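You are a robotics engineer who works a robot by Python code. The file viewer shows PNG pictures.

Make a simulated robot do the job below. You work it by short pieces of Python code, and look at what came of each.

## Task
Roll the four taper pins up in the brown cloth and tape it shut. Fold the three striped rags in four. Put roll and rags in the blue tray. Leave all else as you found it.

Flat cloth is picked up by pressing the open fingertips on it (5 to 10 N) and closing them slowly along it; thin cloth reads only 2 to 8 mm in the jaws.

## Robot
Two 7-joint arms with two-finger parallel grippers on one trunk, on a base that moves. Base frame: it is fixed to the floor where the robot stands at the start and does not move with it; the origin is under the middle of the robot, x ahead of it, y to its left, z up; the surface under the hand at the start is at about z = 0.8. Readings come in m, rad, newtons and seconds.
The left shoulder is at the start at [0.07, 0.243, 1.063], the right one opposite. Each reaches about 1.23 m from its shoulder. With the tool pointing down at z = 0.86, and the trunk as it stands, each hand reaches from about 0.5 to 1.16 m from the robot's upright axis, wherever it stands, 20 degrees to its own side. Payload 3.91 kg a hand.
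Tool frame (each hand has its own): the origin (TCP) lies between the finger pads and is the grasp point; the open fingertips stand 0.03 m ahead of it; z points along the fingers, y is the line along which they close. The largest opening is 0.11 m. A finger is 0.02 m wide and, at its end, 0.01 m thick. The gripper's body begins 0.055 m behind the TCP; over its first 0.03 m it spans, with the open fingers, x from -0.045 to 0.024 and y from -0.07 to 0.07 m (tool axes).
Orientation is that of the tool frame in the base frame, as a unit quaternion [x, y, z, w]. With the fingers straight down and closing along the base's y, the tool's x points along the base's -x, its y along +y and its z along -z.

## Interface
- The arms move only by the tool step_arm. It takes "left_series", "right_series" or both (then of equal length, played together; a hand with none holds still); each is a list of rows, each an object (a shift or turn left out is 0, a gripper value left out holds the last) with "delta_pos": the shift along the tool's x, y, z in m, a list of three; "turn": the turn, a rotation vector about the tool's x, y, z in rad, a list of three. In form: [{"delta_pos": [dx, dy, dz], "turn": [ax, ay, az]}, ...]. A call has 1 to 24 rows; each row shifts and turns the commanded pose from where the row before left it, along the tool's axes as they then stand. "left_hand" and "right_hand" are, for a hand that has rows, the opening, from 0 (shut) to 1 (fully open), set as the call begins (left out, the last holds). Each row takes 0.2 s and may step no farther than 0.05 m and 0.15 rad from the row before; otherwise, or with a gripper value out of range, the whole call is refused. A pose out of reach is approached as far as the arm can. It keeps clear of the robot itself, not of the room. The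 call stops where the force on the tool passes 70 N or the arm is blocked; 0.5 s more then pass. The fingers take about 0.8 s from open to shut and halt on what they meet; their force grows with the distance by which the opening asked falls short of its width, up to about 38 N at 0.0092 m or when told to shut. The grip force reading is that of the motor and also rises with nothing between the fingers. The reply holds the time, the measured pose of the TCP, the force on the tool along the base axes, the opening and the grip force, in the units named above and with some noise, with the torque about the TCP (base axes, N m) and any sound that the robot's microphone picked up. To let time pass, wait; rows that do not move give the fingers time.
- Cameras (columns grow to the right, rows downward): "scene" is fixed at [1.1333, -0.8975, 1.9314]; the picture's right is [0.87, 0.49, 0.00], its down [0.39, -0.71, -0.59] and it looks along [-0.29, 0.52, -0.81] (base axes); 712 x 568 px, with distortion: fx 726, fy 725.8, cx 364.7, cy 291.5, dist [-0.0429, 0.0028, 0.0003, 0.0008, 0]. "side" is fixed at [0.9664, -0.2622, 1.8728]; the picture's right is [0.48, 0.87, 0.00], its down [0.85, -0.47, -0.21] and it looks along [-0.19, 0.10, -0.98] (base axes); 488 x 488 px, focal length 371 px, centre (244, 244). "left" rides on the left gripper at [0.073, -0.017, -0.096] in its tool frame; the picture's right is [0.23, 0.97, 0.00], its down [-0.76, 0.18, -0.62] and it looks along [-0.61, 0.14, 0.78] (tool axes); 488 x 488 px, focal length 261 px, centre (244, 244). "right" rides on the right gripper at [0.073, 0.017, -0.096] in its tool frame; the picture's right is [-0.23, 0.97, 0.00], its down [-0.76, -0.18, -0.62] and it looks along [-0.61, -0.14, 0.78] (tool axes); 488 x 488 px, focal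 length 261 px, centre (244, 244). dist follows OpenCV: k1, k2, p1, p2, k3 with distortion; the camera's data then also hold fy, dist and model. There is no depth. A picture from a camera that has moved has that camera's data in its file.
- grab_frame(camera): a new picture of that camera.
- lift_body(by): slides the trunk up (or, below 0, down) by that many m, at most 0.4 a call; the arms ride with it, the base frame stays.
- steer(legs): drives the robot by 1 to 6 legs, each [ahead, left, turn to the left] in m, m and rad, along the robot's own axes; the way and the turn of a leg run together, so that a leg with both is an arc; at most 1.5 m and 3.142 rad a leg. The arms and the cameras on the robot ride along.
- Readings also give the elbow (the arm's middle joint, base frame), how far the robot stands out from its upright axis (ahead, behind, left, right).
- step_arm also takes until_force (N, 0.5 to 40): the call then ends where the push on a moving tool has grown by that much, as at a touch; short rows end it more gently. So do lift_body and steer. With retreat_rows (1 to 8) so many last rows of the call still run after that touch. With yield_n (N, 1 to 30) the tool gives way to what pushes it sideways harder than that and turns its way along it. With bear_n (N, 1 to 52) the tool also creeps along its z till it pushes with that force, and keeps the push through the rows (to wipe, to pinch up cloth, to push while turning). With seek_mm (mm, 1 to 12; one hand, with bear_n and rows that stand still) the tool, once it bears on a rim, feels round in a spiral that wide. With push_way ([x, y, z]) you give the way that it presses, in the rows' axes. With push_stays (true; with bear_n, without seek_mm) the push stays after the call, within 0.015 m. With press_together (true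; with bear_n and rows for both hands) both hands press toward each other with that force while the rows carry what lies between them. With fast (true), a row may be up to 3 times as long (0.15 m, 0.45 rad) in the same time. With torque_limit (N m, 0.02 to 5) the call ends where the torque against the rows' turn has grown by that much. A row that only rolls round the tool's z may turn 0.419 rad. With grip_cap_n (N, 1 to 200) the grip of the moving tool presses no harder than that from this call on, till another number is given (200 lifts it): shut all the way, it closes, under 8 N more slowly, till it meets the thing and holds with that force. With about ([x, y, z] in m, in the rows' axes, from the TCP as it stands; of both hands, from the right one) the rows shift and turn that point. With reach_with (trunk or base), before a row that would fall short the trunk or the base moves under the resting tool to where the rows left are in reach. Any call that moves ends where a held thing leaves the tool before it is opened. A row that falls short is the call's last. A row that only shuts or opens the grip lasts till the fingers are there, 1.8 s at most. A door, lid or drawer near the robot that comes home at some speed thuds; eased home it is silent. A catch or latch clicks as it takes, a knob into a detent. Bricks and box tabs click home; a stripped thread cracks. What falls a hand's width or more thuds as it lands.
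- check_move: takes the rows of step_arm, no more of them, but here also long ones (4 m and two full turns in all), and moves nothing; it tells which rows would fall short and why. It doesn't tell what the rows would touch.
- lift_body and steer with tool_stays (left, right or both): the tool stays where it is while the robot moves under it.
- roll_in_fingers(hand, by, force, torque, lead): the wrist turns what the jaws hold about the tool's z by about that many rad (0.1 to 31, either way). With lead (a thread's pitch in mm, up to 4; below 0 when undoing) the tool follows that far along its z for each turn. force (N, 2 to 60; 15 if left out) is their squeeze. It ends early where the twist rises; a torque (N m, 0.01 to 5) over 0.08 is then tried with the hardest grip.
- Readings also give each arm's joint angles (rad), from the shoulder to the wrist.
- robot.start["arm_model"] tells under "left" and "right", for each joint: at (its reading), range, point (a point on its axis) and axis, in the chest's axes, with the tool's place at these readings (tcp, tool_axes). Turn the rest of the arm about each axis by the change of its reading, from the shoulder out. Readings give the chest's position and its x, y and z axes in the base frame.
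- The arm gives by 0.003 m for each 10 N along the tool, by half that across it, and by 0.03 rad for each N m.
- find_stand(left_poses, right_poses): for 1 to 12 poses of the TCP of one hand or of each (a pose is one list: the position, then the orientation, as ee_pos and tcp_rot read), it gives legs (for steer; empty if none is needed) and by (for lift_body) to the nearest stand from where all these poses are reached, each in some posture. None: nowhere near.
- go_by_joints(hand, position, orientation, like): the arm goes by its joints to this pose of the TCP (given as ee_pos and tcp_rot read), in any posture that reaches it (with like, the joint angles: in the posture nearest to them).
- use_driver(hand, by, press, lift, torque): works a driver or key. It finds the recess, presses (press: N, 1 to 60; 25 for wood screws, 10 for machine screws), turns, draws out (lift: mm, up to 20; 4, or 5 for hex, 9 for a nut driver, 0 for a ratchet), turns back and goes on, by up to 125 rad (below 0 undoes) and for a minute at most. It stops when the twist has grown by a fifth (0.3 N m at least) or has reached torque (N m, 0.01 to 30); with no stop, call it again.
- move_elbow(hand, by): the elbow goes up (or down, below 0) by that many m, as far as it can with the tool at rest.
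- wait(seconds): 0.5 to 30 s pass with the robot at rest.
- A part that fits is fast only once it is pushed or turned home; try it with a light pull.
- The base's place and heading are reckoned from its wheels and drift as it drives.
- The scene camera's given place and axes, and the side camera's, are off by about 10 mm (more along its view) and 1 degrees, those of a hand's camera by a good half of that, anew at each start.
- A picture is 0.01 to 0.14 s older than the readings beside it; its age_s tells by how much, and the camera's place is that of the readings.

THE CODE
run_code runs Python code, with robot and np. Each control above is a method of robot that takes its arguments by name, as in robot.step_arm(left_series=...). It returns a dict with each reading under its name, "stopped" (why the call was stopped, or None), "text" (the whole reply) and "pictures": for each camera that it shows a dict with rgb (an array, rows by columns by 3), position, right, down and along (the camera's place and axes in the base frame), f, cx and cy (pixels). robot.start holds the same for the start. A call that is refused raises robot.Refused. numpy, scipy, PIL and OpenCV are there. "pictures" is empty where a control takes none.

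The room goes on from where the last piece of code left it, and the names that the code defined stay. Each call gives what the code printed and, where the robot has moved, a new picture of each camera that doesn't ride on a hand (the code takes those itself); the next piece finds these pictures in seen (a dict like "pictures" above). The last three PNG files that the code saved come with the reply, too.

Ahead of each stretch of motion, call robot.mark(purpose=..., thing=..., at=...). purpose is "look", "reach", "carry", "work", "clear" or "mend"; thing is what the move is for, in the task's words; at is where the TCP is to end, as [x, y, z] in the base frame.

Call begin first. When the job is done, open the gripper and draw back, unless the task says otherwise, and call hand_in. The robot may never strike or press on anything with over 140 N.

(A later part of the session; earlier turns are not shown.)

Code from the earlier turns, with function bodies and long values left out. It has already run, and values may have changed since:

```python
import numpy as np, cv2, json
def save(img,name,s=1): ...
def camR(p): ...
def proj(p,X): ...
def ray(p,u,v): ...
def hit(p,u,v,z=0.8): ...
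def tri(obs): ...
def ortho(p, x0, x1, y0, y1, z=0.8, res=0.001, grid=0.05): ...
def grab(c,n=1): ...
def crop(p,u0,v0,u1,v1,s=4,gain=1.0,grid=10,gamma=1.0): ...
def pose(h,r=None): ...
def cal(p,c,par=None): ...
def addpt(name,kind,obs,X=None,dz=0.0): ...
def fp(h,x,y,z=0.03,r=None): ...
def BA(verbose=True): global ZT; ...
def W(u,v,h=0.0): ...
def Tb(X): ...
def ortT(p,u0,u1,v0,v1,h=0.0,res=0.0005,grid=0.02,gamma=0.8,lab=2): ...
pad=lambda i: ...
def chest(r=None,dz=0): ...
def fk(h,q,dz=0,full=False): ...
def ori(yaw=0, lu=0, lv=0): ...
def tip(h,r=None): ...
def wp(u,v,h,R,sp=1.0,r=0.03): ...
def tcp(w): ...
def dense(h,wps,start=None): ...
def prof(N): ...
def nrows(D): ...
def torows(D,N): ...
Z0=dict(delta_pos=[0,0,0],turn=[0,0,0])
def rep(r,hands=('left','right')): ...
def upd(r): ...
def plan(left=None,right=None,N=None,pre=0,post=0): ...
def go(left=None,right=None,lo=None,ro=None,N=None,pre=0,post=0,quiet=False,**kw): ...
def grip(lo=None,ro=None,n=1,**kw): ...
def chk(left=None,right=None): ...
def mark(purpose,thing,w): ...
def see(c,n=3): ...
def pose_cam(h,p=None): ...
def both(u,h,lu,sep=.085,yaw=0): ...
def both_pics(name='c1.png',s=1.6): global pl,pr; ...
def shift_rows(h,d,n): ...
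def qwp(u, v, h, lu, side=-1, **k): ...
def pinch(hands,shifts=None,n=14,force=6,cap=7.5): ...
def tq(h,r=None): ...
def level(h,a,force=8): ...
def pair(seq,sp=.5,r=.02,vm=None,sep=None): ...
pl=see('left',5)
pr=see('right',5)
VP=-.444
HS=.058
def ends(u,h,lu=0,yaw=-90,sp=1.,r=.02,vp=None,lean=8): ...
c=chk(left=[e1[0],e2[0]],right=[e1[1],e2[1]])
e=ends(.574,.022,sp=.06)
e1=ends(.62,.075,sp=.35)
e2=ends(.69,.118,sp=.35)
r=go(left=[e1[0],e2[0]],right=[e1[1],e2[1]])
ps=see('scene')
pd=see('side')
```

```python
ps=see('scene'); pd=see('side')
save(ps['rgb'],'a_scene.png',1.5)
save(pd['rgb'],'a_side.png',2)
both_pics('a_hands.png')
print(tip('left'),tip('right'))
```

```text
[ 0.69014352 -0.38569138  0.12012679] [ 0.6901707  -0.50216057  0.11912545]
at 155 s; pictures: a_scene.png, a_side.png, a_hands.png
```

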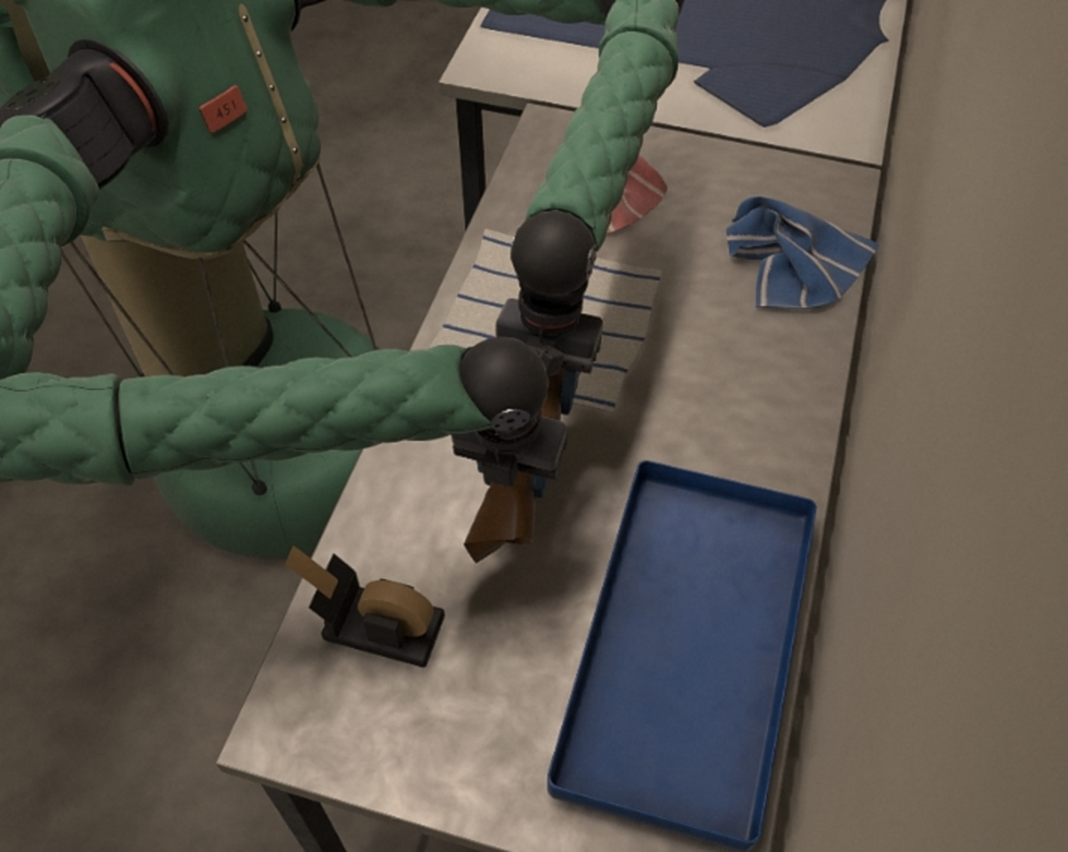

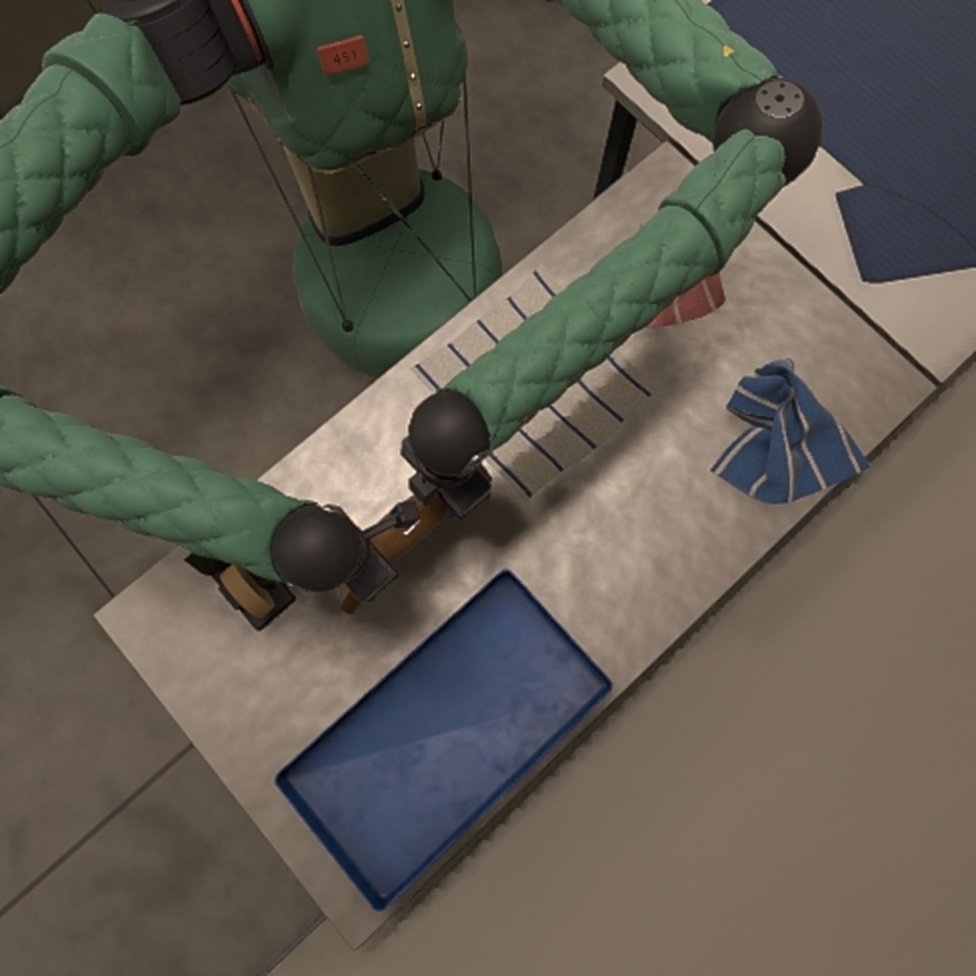

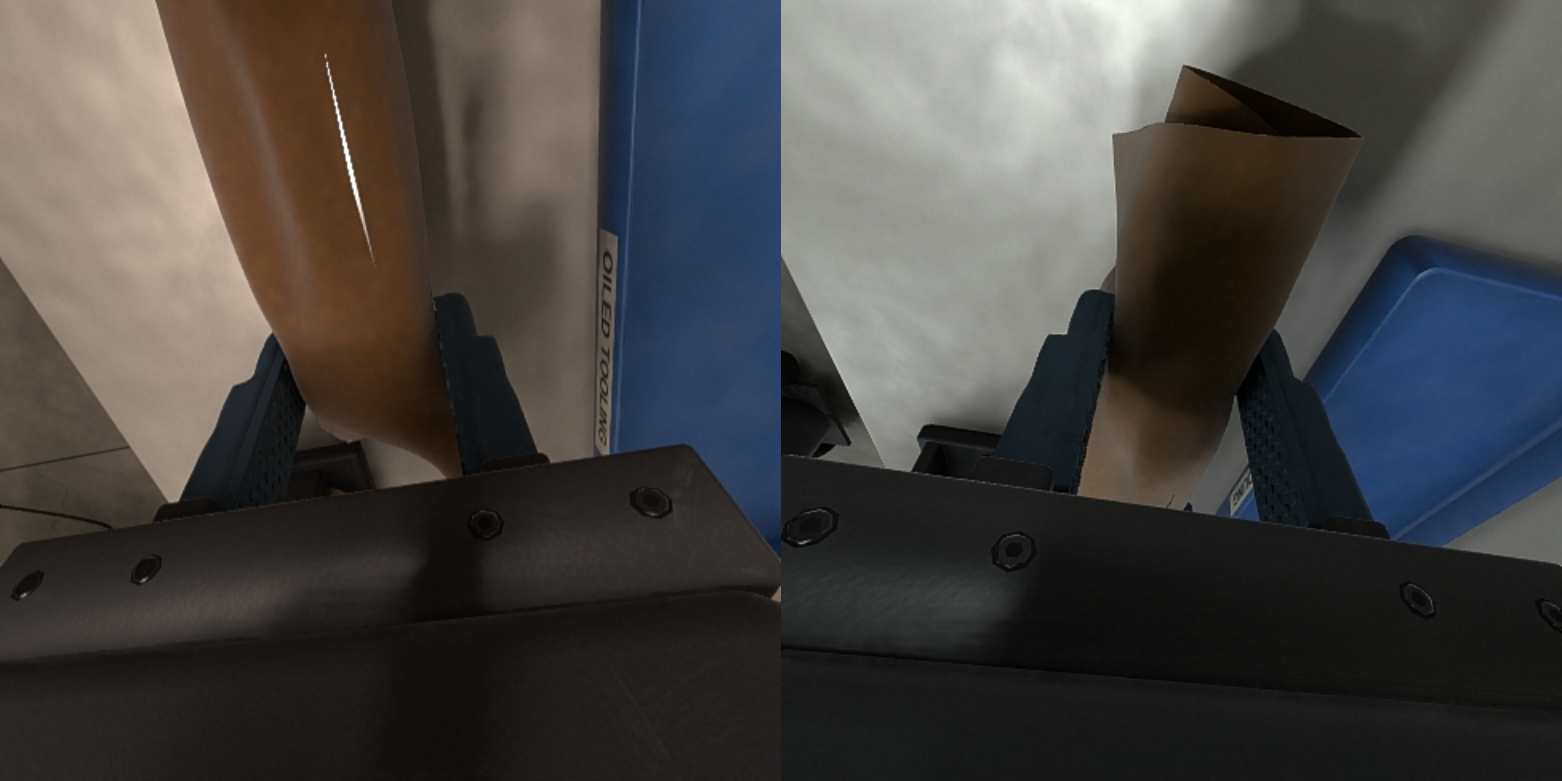

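```python
seq=[ends(0.682,0.105,sp=.5),ends(0.590,0.018,sp=.45),ends(0.574,0.0085,sp=.25,r=0.005)]
L=[s[0] for s in seq]; R_=[s[1] for s in seq]
print(chk(left=L,right=R_))
mark('work','brown cloth: lay the bundle down over its loose end',R_[-1])
r=go(left=L,right=R_,post=2)
ps=see('scene'); pd=see('side')
save(crop(ps,250,230,450,430,s=5,gamma=.7),'a_scene.png',1)
both_pics('a_hands.png')
```

```text
every row is in reach
{'stopped': None, 'text': 'every row is in reach', 'every row is in reach': '', 'pictures': {}}
t=158.2 stop=None
  left tip=[ 0.5737 -0.3863  0.0087] open=0.0421 grip=37.2 F=[ 0.1  1.8 -3.2]
  right tip=[ 0.5738 -0.5028  0.0085] open=0.0464 grip=35.5 F=[-0.5 -0.7 -3.2]
  left joints allow a turn about the tool's z of: [3.142, -2.618] | right joints allow a turn about the tool's z of: [4.014, -1.92]
at 158 s; pictures: scene, side, a_scene.png, a_hands.png
```

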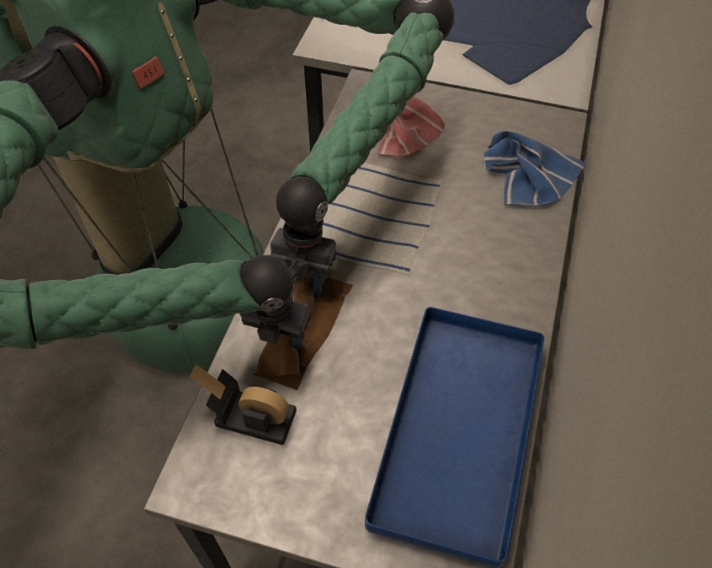

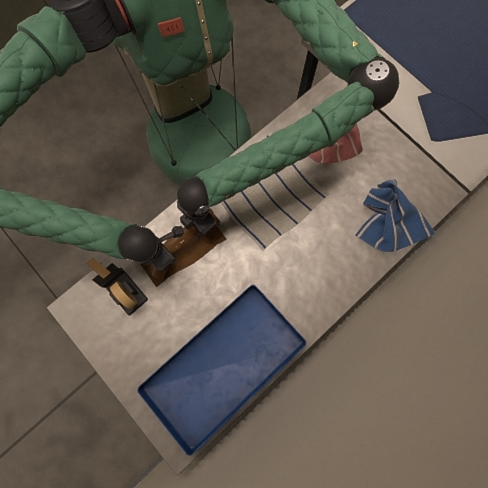

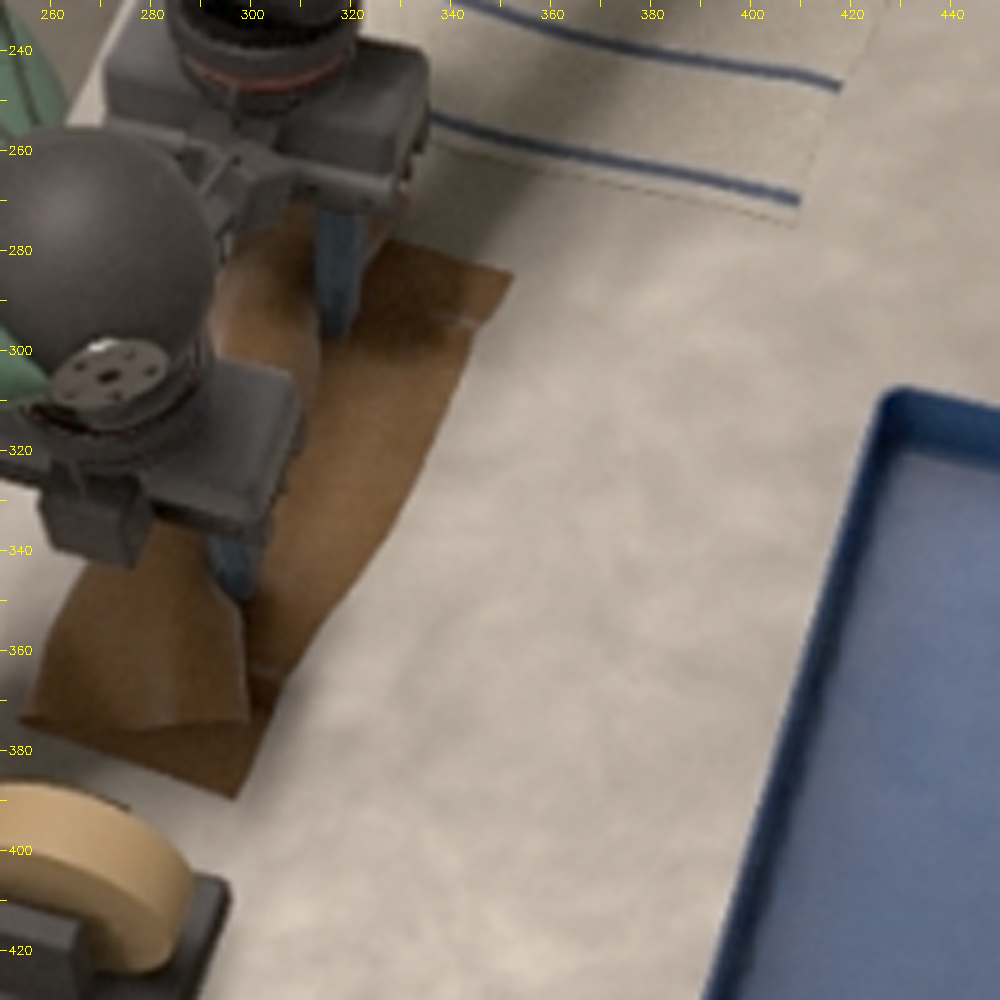

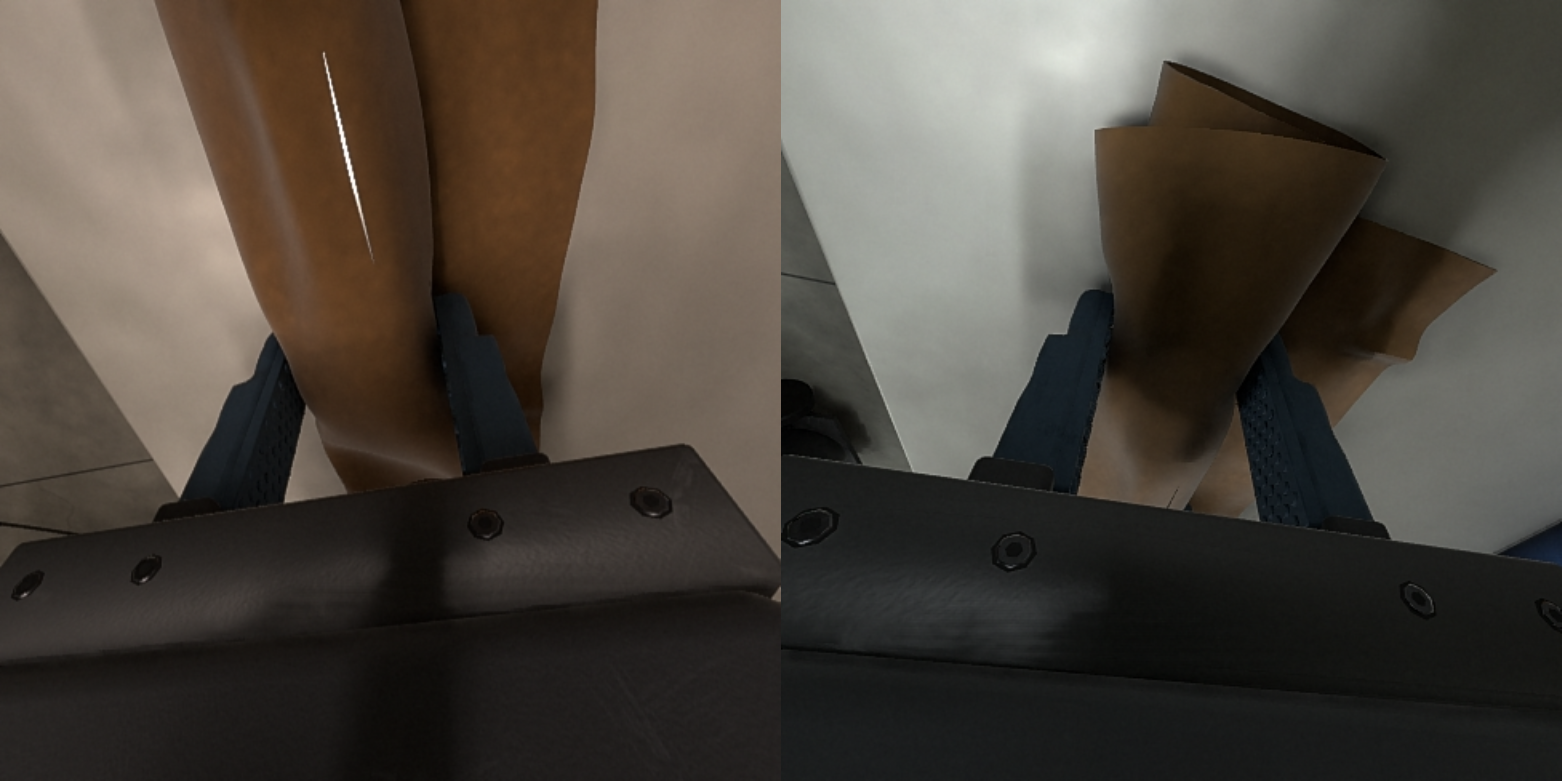

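```python
a=ortT(ps,0.50,0.70,-0.62,-0.28,h=0.004,res=0.0004,grid=0.02,gamma=.6)
b=ortT(pr,0.50,0.70,-0.62,-0.28,h=0.004,res=0.0004,grid=0.02,gamma=.7)
c=ortT(pd,0.50,0.70,-0.62,-0.28,h=0.004,res=0.0004,grid=0.02,gamma=.6)
print(type(a))
save(np.vstack([np.array(a),np.array(b),np.array(c)]),'a_ort.png',1)
```

```text
<class 'numpy.ndarray'>
at 158 s; pictures: a_ort.png
```

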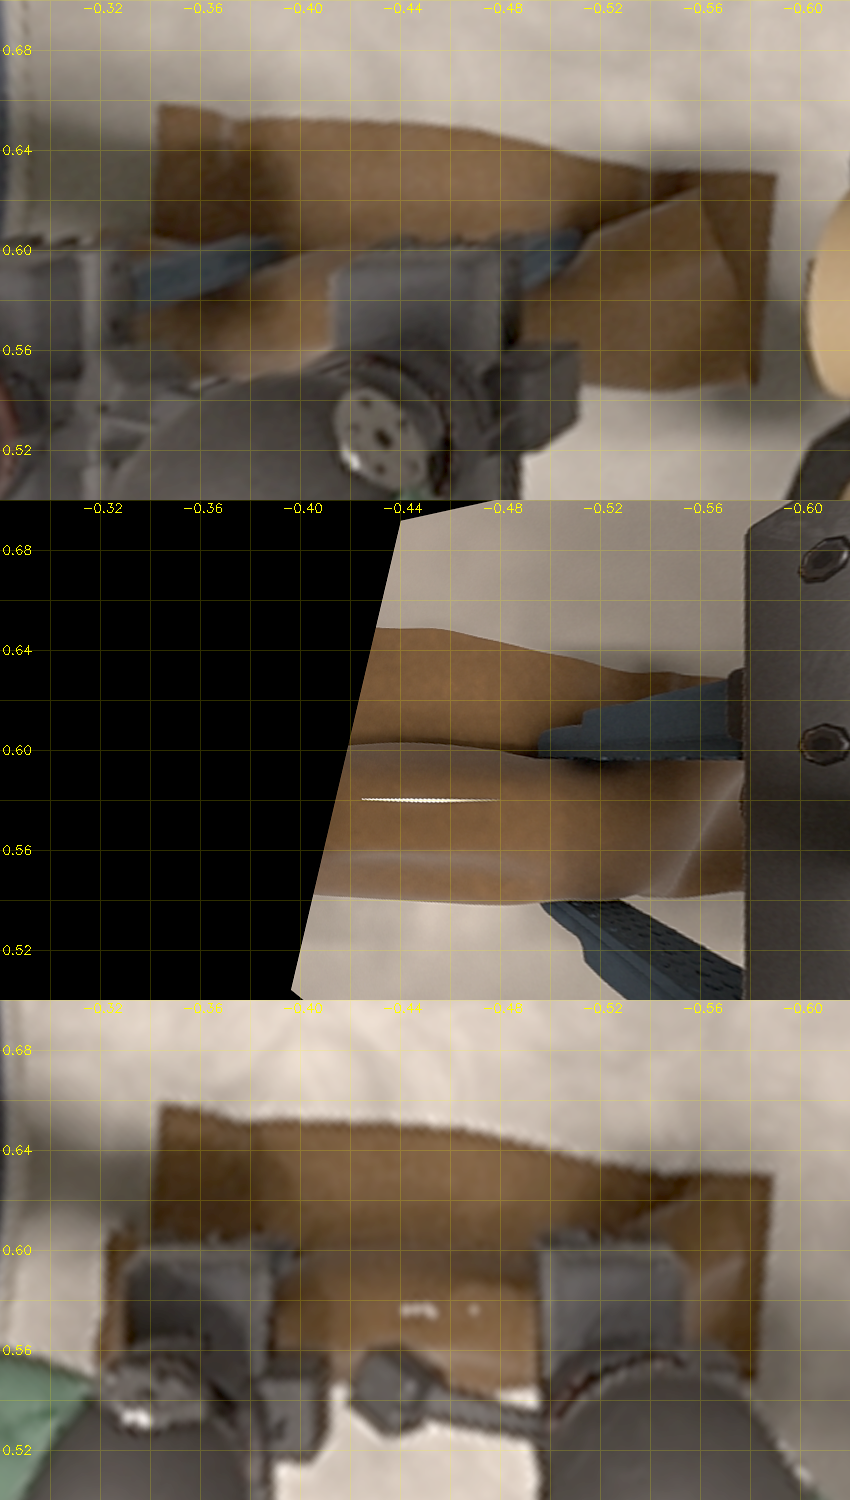

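```python
l,r_=ends(0.5735,0.0060,sp=.2)
mark('work','brown cloth: set the bundle down',r_)
r=go(left=[l],right=[r_],post=1)
mark('clear','brown cloth bundle',r_)
grip(lo=0.062,ro=0.066)
L=[wp(0.574,-0.384,0.045,ori(-90,0,8),sp=.6),wp(0.61,-0.36,0.075,ori(-45,0,5)),wp(0.648,-0.372,0.05,ori(0),sp=.7)]
R_=[wp(0.574,-0.505,0.045,ori(-90,0,-8),sp=.6),wp(0.605,-0.535,0.075,ori(-45,0,-5)),wp(0.632,-0.526,0.05,ori(0),sp=.7)]
print(chk(left=L,right=R_)['text'])
```

```text
t=159.4 stop=None
  left tip=[ 0.5739 -0.3855  0.0064] open=0.0421 grip=37.3 F=[ 0.7  2.6 -0.5]
  right tip=[ 0.5737 -0.502   0.0067] open=0.0464 grip=34.7 F=[-0.8 -1.7 -0.7]
  left joints allow a turn about the tool's z of: [3.142, -2.618] | right joints allow a turn about the tool's z of: [4.014, -1.92]
t=160.3 stop=None
  left tip=[ 0.574  -0.3857  0.0056] open=0.0621 grip=0.1 F=[ 0.1  0.9 -0.2]
  right tip=[ 0.5736 -0.5013  0.0059] open=0.0656 grip=0.0 F=[-1.2  0.1  0.3]
  left joints allow a turn about the tool's z of: [3.142, -2.618] | right joints allow a turn about the tool's z of: [4.014, -1.92]
every row is in reach
every row is in reach
at 160 s; pictures: scene, side
```

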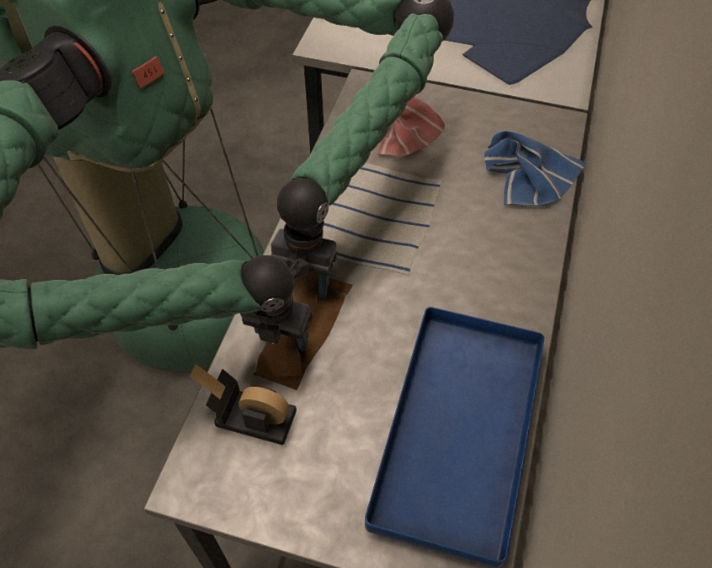

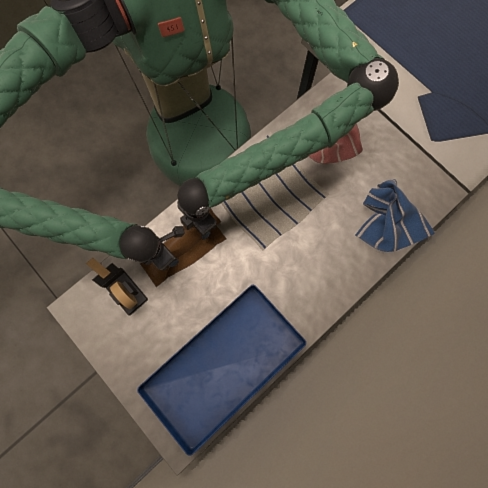

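```python
mark('reach','brown cloth: loose end',R_[-1])
r=go(left=L,right=R_)
ps=see('scene'); pd=see('side'); both_pics('a_hands.png')
a=ortT(ps,0.50,0.70,-0.62,-0.28,h=0.004,res=0.0004,grid=0.02,gamma=.6)
b=ortT(pr,0.50,0.70,-0.62,-0.28,h=0.004,res=0.0004,grid=0.02,gamma=.7)
c=ortT(pl,0.50,0.70,-0.62,-0.28,h=0.004,res=0.0004,grid=0.02,gamma=.6)
save(np.vstack([a,b,c]),'a_ort.png',1)
```

```text
t=163.6 stop=None
  left tip=[ 0.6476 -0.3723  0.0502] open=0.0621 grip=0.1 F=[ 0.3  0.3 -0.7]
  right tip=[ 0.6321 -0.5266  0.0501] open=0.0656 grip=0.1 F=[-0.4 -0.6  0.2]
  left joints allow a turn about the tool's z of: [4.538, -1.396] | right joints allow a turn about the tool's z of: [5.585, -0.349]
at 164 s; pictures: scene, side, a_hands.png, a_ort.png
```

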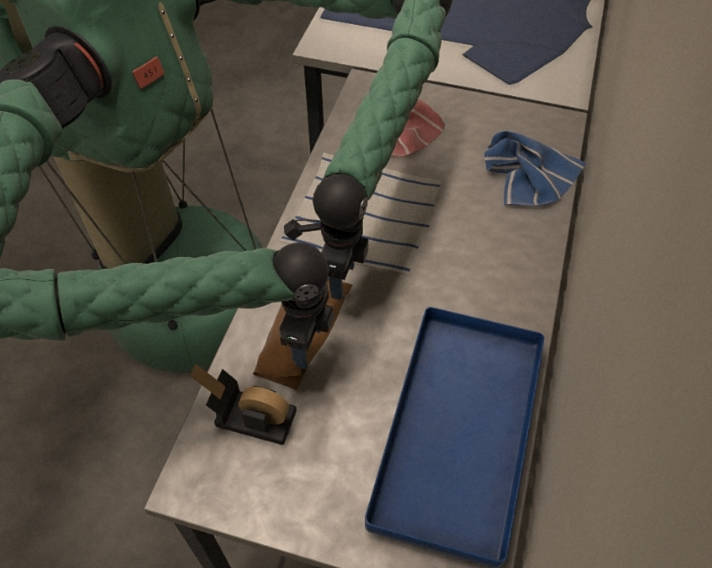

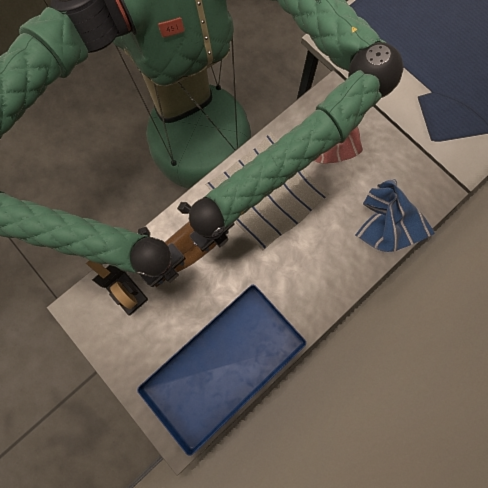

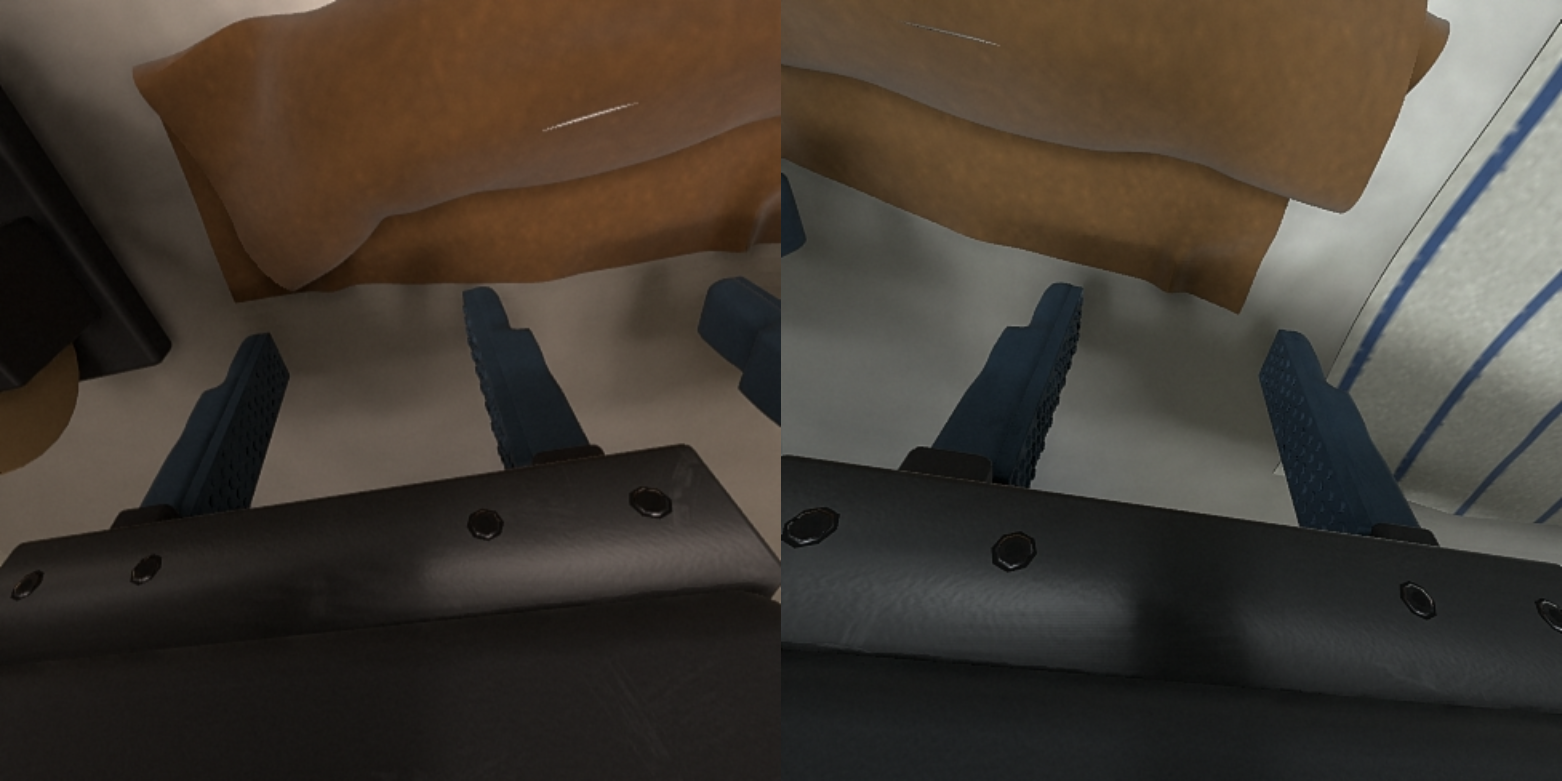

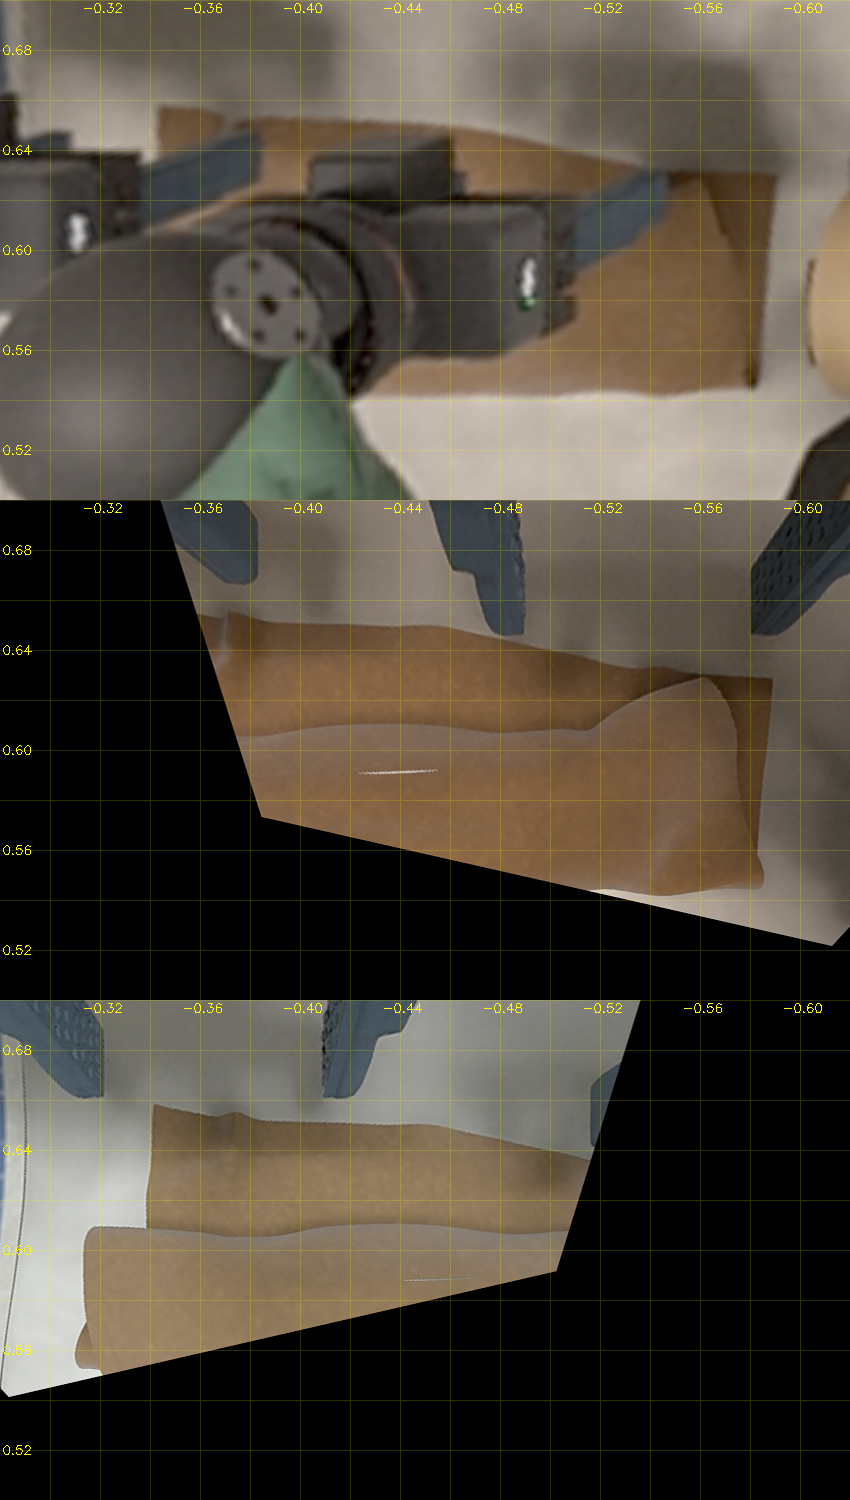

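```python
L=[wp(0.648,-0.367,0.018,ori(0),sp=.5),wp(0.648,-0.367,0.0042,ori(0),sp=.2)]
R_=[wp(0.633,-0.519,0.018,ori(0),sp=.5),wp(0.632,-0.519,0.0042,ori(0),sp=.2)]
print(chk(left=L,right=R_)['text'])
mark('reach','brown cloth: loose end',R_[-1])
r=go(left=L,right=R_,lo=0.034,ro=0.034)
r=upd(robot.step_arm(left_series=[Z0]*4,right_series=[Z0]*4,bear_n=7)); rep(r,['left','right'])
tq('left');tq('right')
both_pics('a_hands.png')
```

```text
every row is in reach
every row is in reach
t=165.1 stop=None
  left tip=[ 0.6487 -0.3672  0.0043] open=0.0340 grip=0.0 F=[0.  0.5 0.3]
  right tip=[ 0.6317 -0.5187  0.0045] open=0.0335 grip=0.0 F=[-1.4 -0.1  4. ]
  left joints allow a turn about the tool's z of: [4.538, -1.396] | right joints allow a turn about the tool's z of: [5.585, -0.349]
t=166.1 stop=None
  left tip=[ 0.6483 -0.3672  0.0041] open=0.0340 grip=0.1 F=[-0.8  0.9  6. ]
  right tip=[ 0.6317 -0.5187  0.0043] open=0.0335 grip=0.1 F=[-0.6 -0.2  8.4]
  left joints allow a turn about the tool's z of: [4.538, -1.396] | right joints allow a turn about the tool's z of: [5.585, -0.349]
left F tool [ 0.8  0.9 -6. ] T about tips [ 0.092  0.052 -0.02 ] centre of push y=-0.0154 x=0.0086 y axis rise 0.0020 z [ 2.e-04  2.e-03 -1.e+00]
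right F tool [ 0.6 -0.2 -8.4] T about tips [-0.105 -0.123 -0.   ] centre of push y=0.0125 x=-0.0146 y axis rise -0.0015 z [-0.0042 -0.0015 -1.    ]
at 166 s; pictures: scene, side, a_hands.png
```

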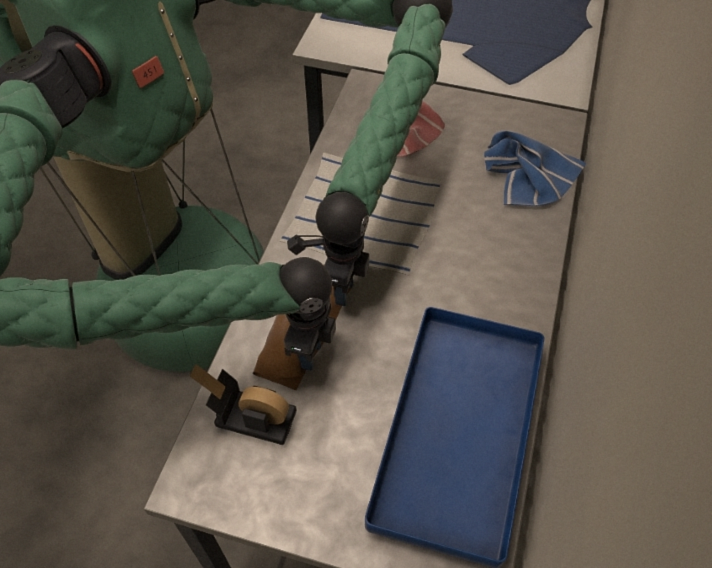

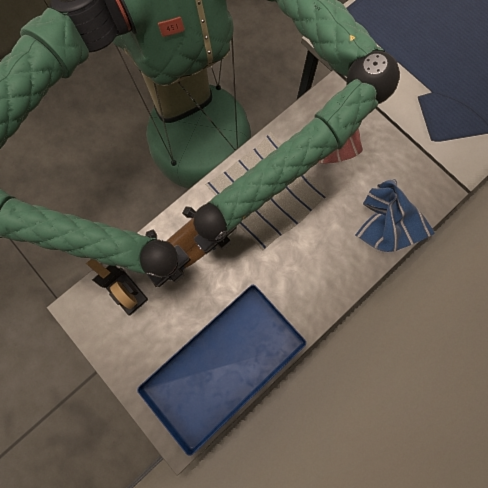

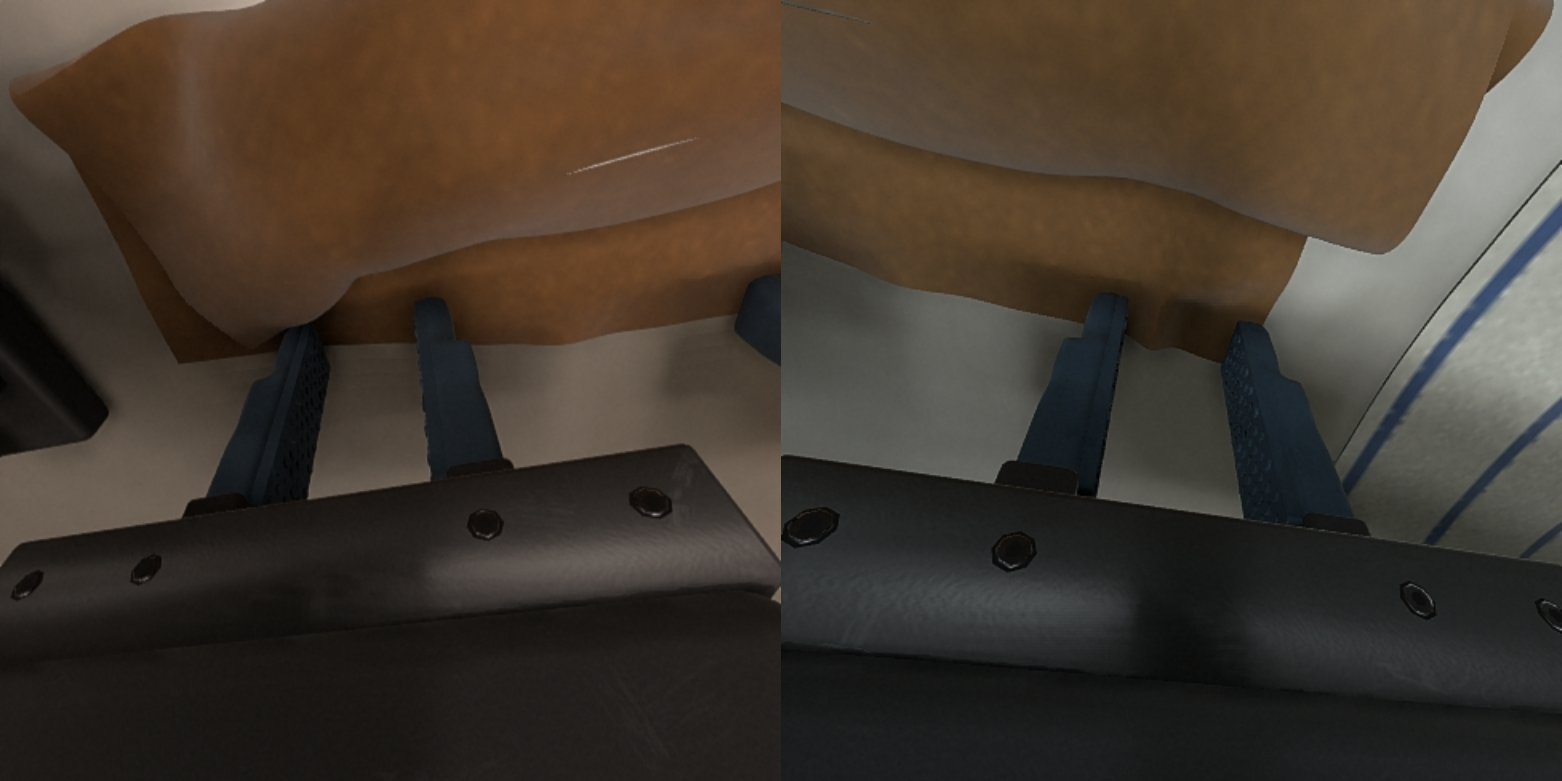

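```python
mark('work','brown cloth: pinch the loose end',R_[-1])
r=upd(robot.step_arm(left_series=[dict(delta_pos=[0,0,0],turn=[0.005,0,0])]+[Z0]*2,right_series=[dict(delta_pos=[0,0,0],turn=[-0.005,-0.012,0])]+[Z0]*2,bear_n=7)); rep(r,['left','right'])
tq('left');tq('right')
```

```text
t=167.0 stop=None
  left tip=[ 0.6485 -0.3676  0.0041] open=0.0340 grip=0.5 F=[-0.7  1.5  6.3]
  right tip=[ 0.6326 -0.5185  0.0044] open=0.0335 grip=0.1 F=[-1.5 -0.4  6.7]
  left joints allow a turn about the tool's z of: [4.538, -1.396] | right joints allow a turn about the tool's z of: [5.585, -0.349]
left F tool [ 0.7  1.5 -6.3] T about tips [ 0.064  0.025 -0.04 ] centre of push y=-0.0102 x=0.0039 y axis rise -0.0040 z [-5.e-04 -4.e-03 -1.e+00]
right F tool [ 1.4 -0.4 -6.7] T about tips [-0.002 -0.041 -0.02 ] centre of push y=0.0003 x=-0.0061 y axis rise -0.0014 z [ 0.0119 -0.0013 -0.9999]
at 167 s; pictures: scene, side
```

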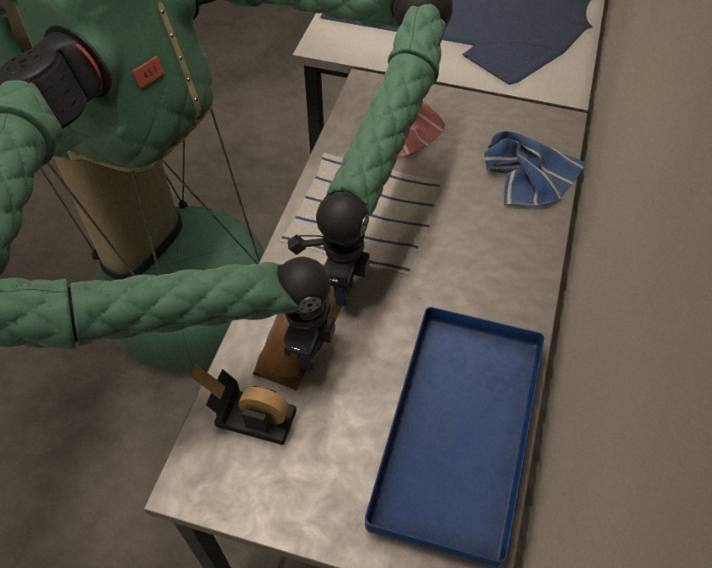

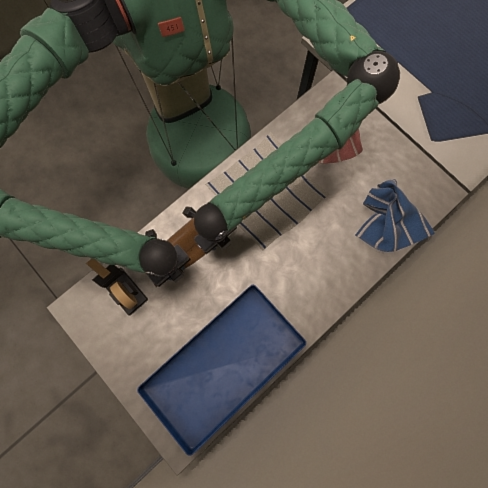

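```python
r=upd(robot.step_arm(left_series=[dict(delta_pos=[0,0,0],turn=[0.004,0,0])]+[Z0]*2,right_series=[Z0]*3,bear_n=7))
Fl,Tl=tq('left');Fr,Tr=tq('right')
if abs(Tl[0]/Fl[2])<0.011 and abs(Tr[0]/Fr[2])<0.011:
    n=12
    r=upd(robot.step_arm(left_series=shift_rows('left',[0,-0.002,0],n),right_series=shift_rows('right',[0,0.002,0],n),left_hand=0,right_hand=0,bear_n=7,grip_cap_n=7.5)); rep(r,['left','right'])
both_pics('a_hands.png')
```

```text
left F tool [ 1.1  1.3 -6.8] T about tips [-0.002  0.018 -0.04 ] centre of push y=0.0003 x=0.0027 y axis rise -0.0062 z [ 0.0013 -0.0062 -1.    ]
right F tool [ 1.7 -0.2 -7.9] T about tips [-0.065 -0.065 -0.019] centre of push y=0.0082 x=-0.0082 y axis rise -0.0011 z [ 0.0099 -0.0011 -0.9999]
t=173.4 stop=None
  left tip=[ 0.6483 -0.3697  0.0041] open=0.0000 grip=8.0 F=[0.6 1.5 7.6]
  right tip=[ 0.6326 -0.5161  0.0044] open=0.0081 grip=10.1 F=[-1.1 -1.2  7.8]
  left joints allow a turn about the tool's z of: [4.538, -1.396] | right joints allow a turn about the tool's z of: [5.585, -0.349]
at 173 s; pictures: scene, side, a_hands.png
```

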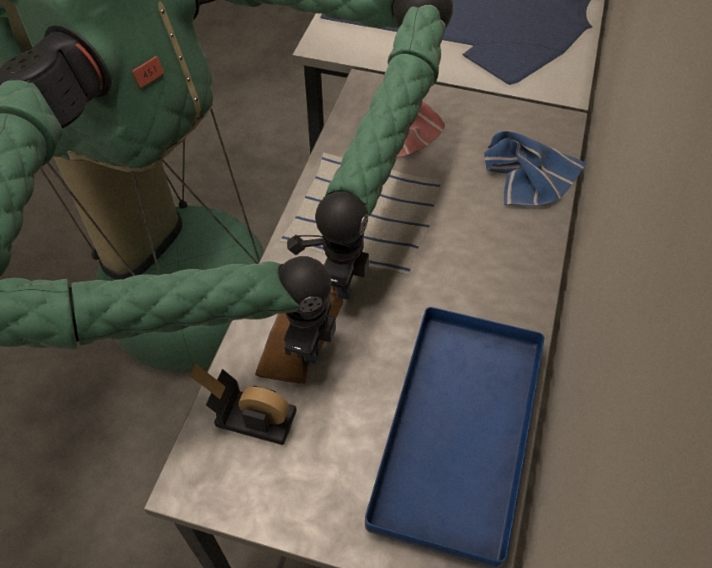

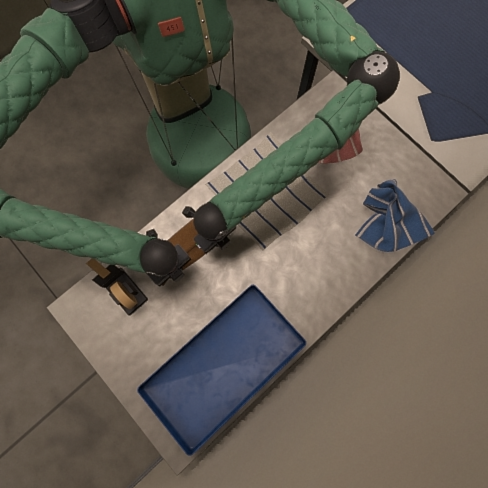

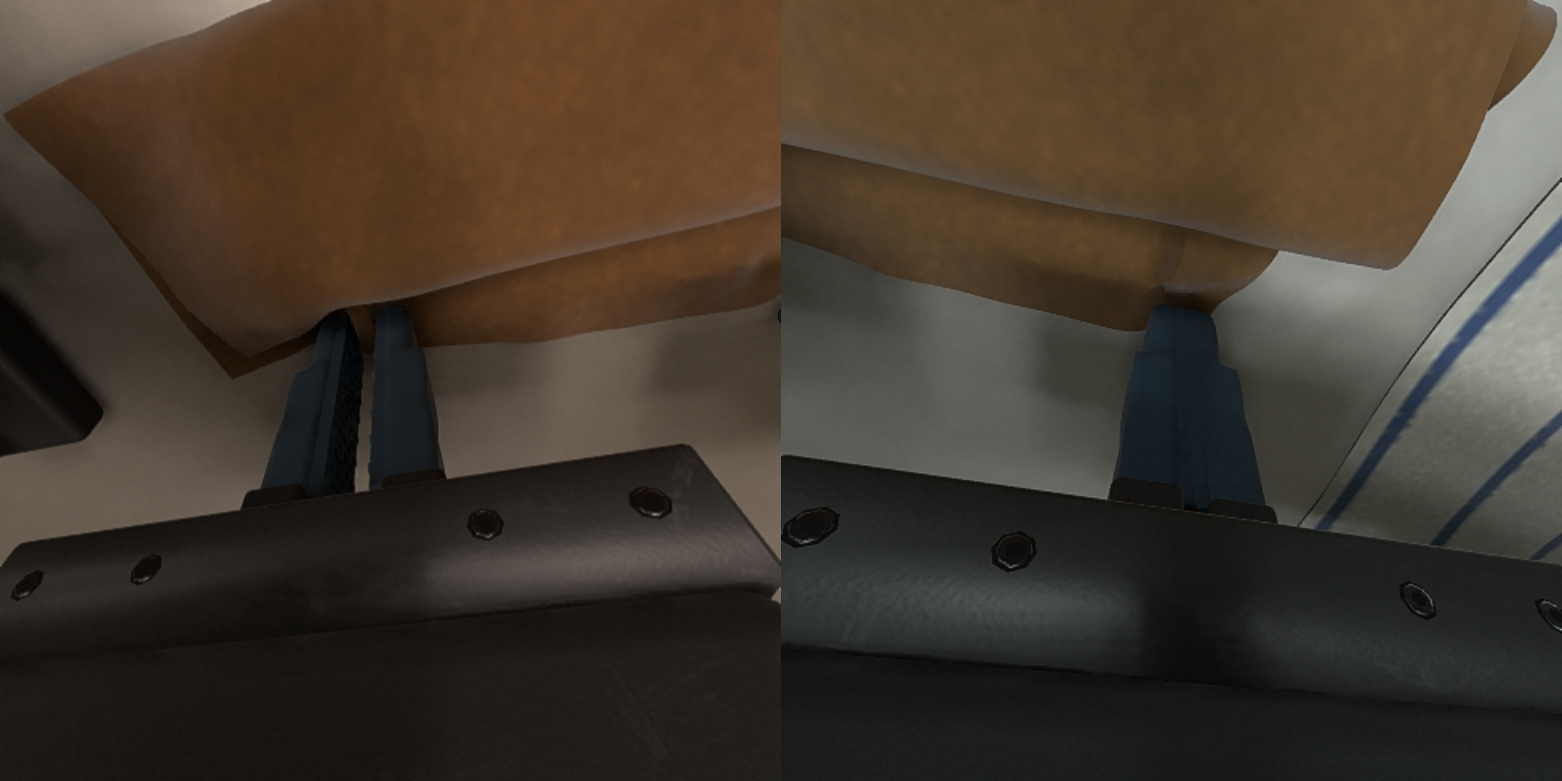

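```python
r=upd(robot.step_arm(left_series=[Z0]*3,right_series=[Z0]*3,left_hand=0,right_hand=0,grip_cap_n=25)); rep(r,['left','right'])
pr=see('right');pl=see('left')
save(np.hstack([crop(pr,170,150,290,270,s=7,gamma=.55),crop(pl,190,140,310,260,s=7,gamma=.55)]),'a_hands.png',1)
ps=see('scene')
save(crop(ps,250,250,400,400,s=6,gamma=.6),'a_scene.png',1)
```

```text
t=174.3 stop=None
  left tip=[ 0.6482 -0.3697  0.0041] open=0.0000 grip=7.6 F=[0.7 1.6 7.5]
  right tip=[ 0.6326 -0.5164  0.0044] open=0.0070 grip=22.9 F=[-1.7  0.2  7.4]
  left joints allow a turn about the tool's z of: [4.538, -1.396] | right joints allow a turn about the tool's z of: [5.585, -0.349]
at 174 s; pictures: scene, side, a_hands.png, a_scene.png
```

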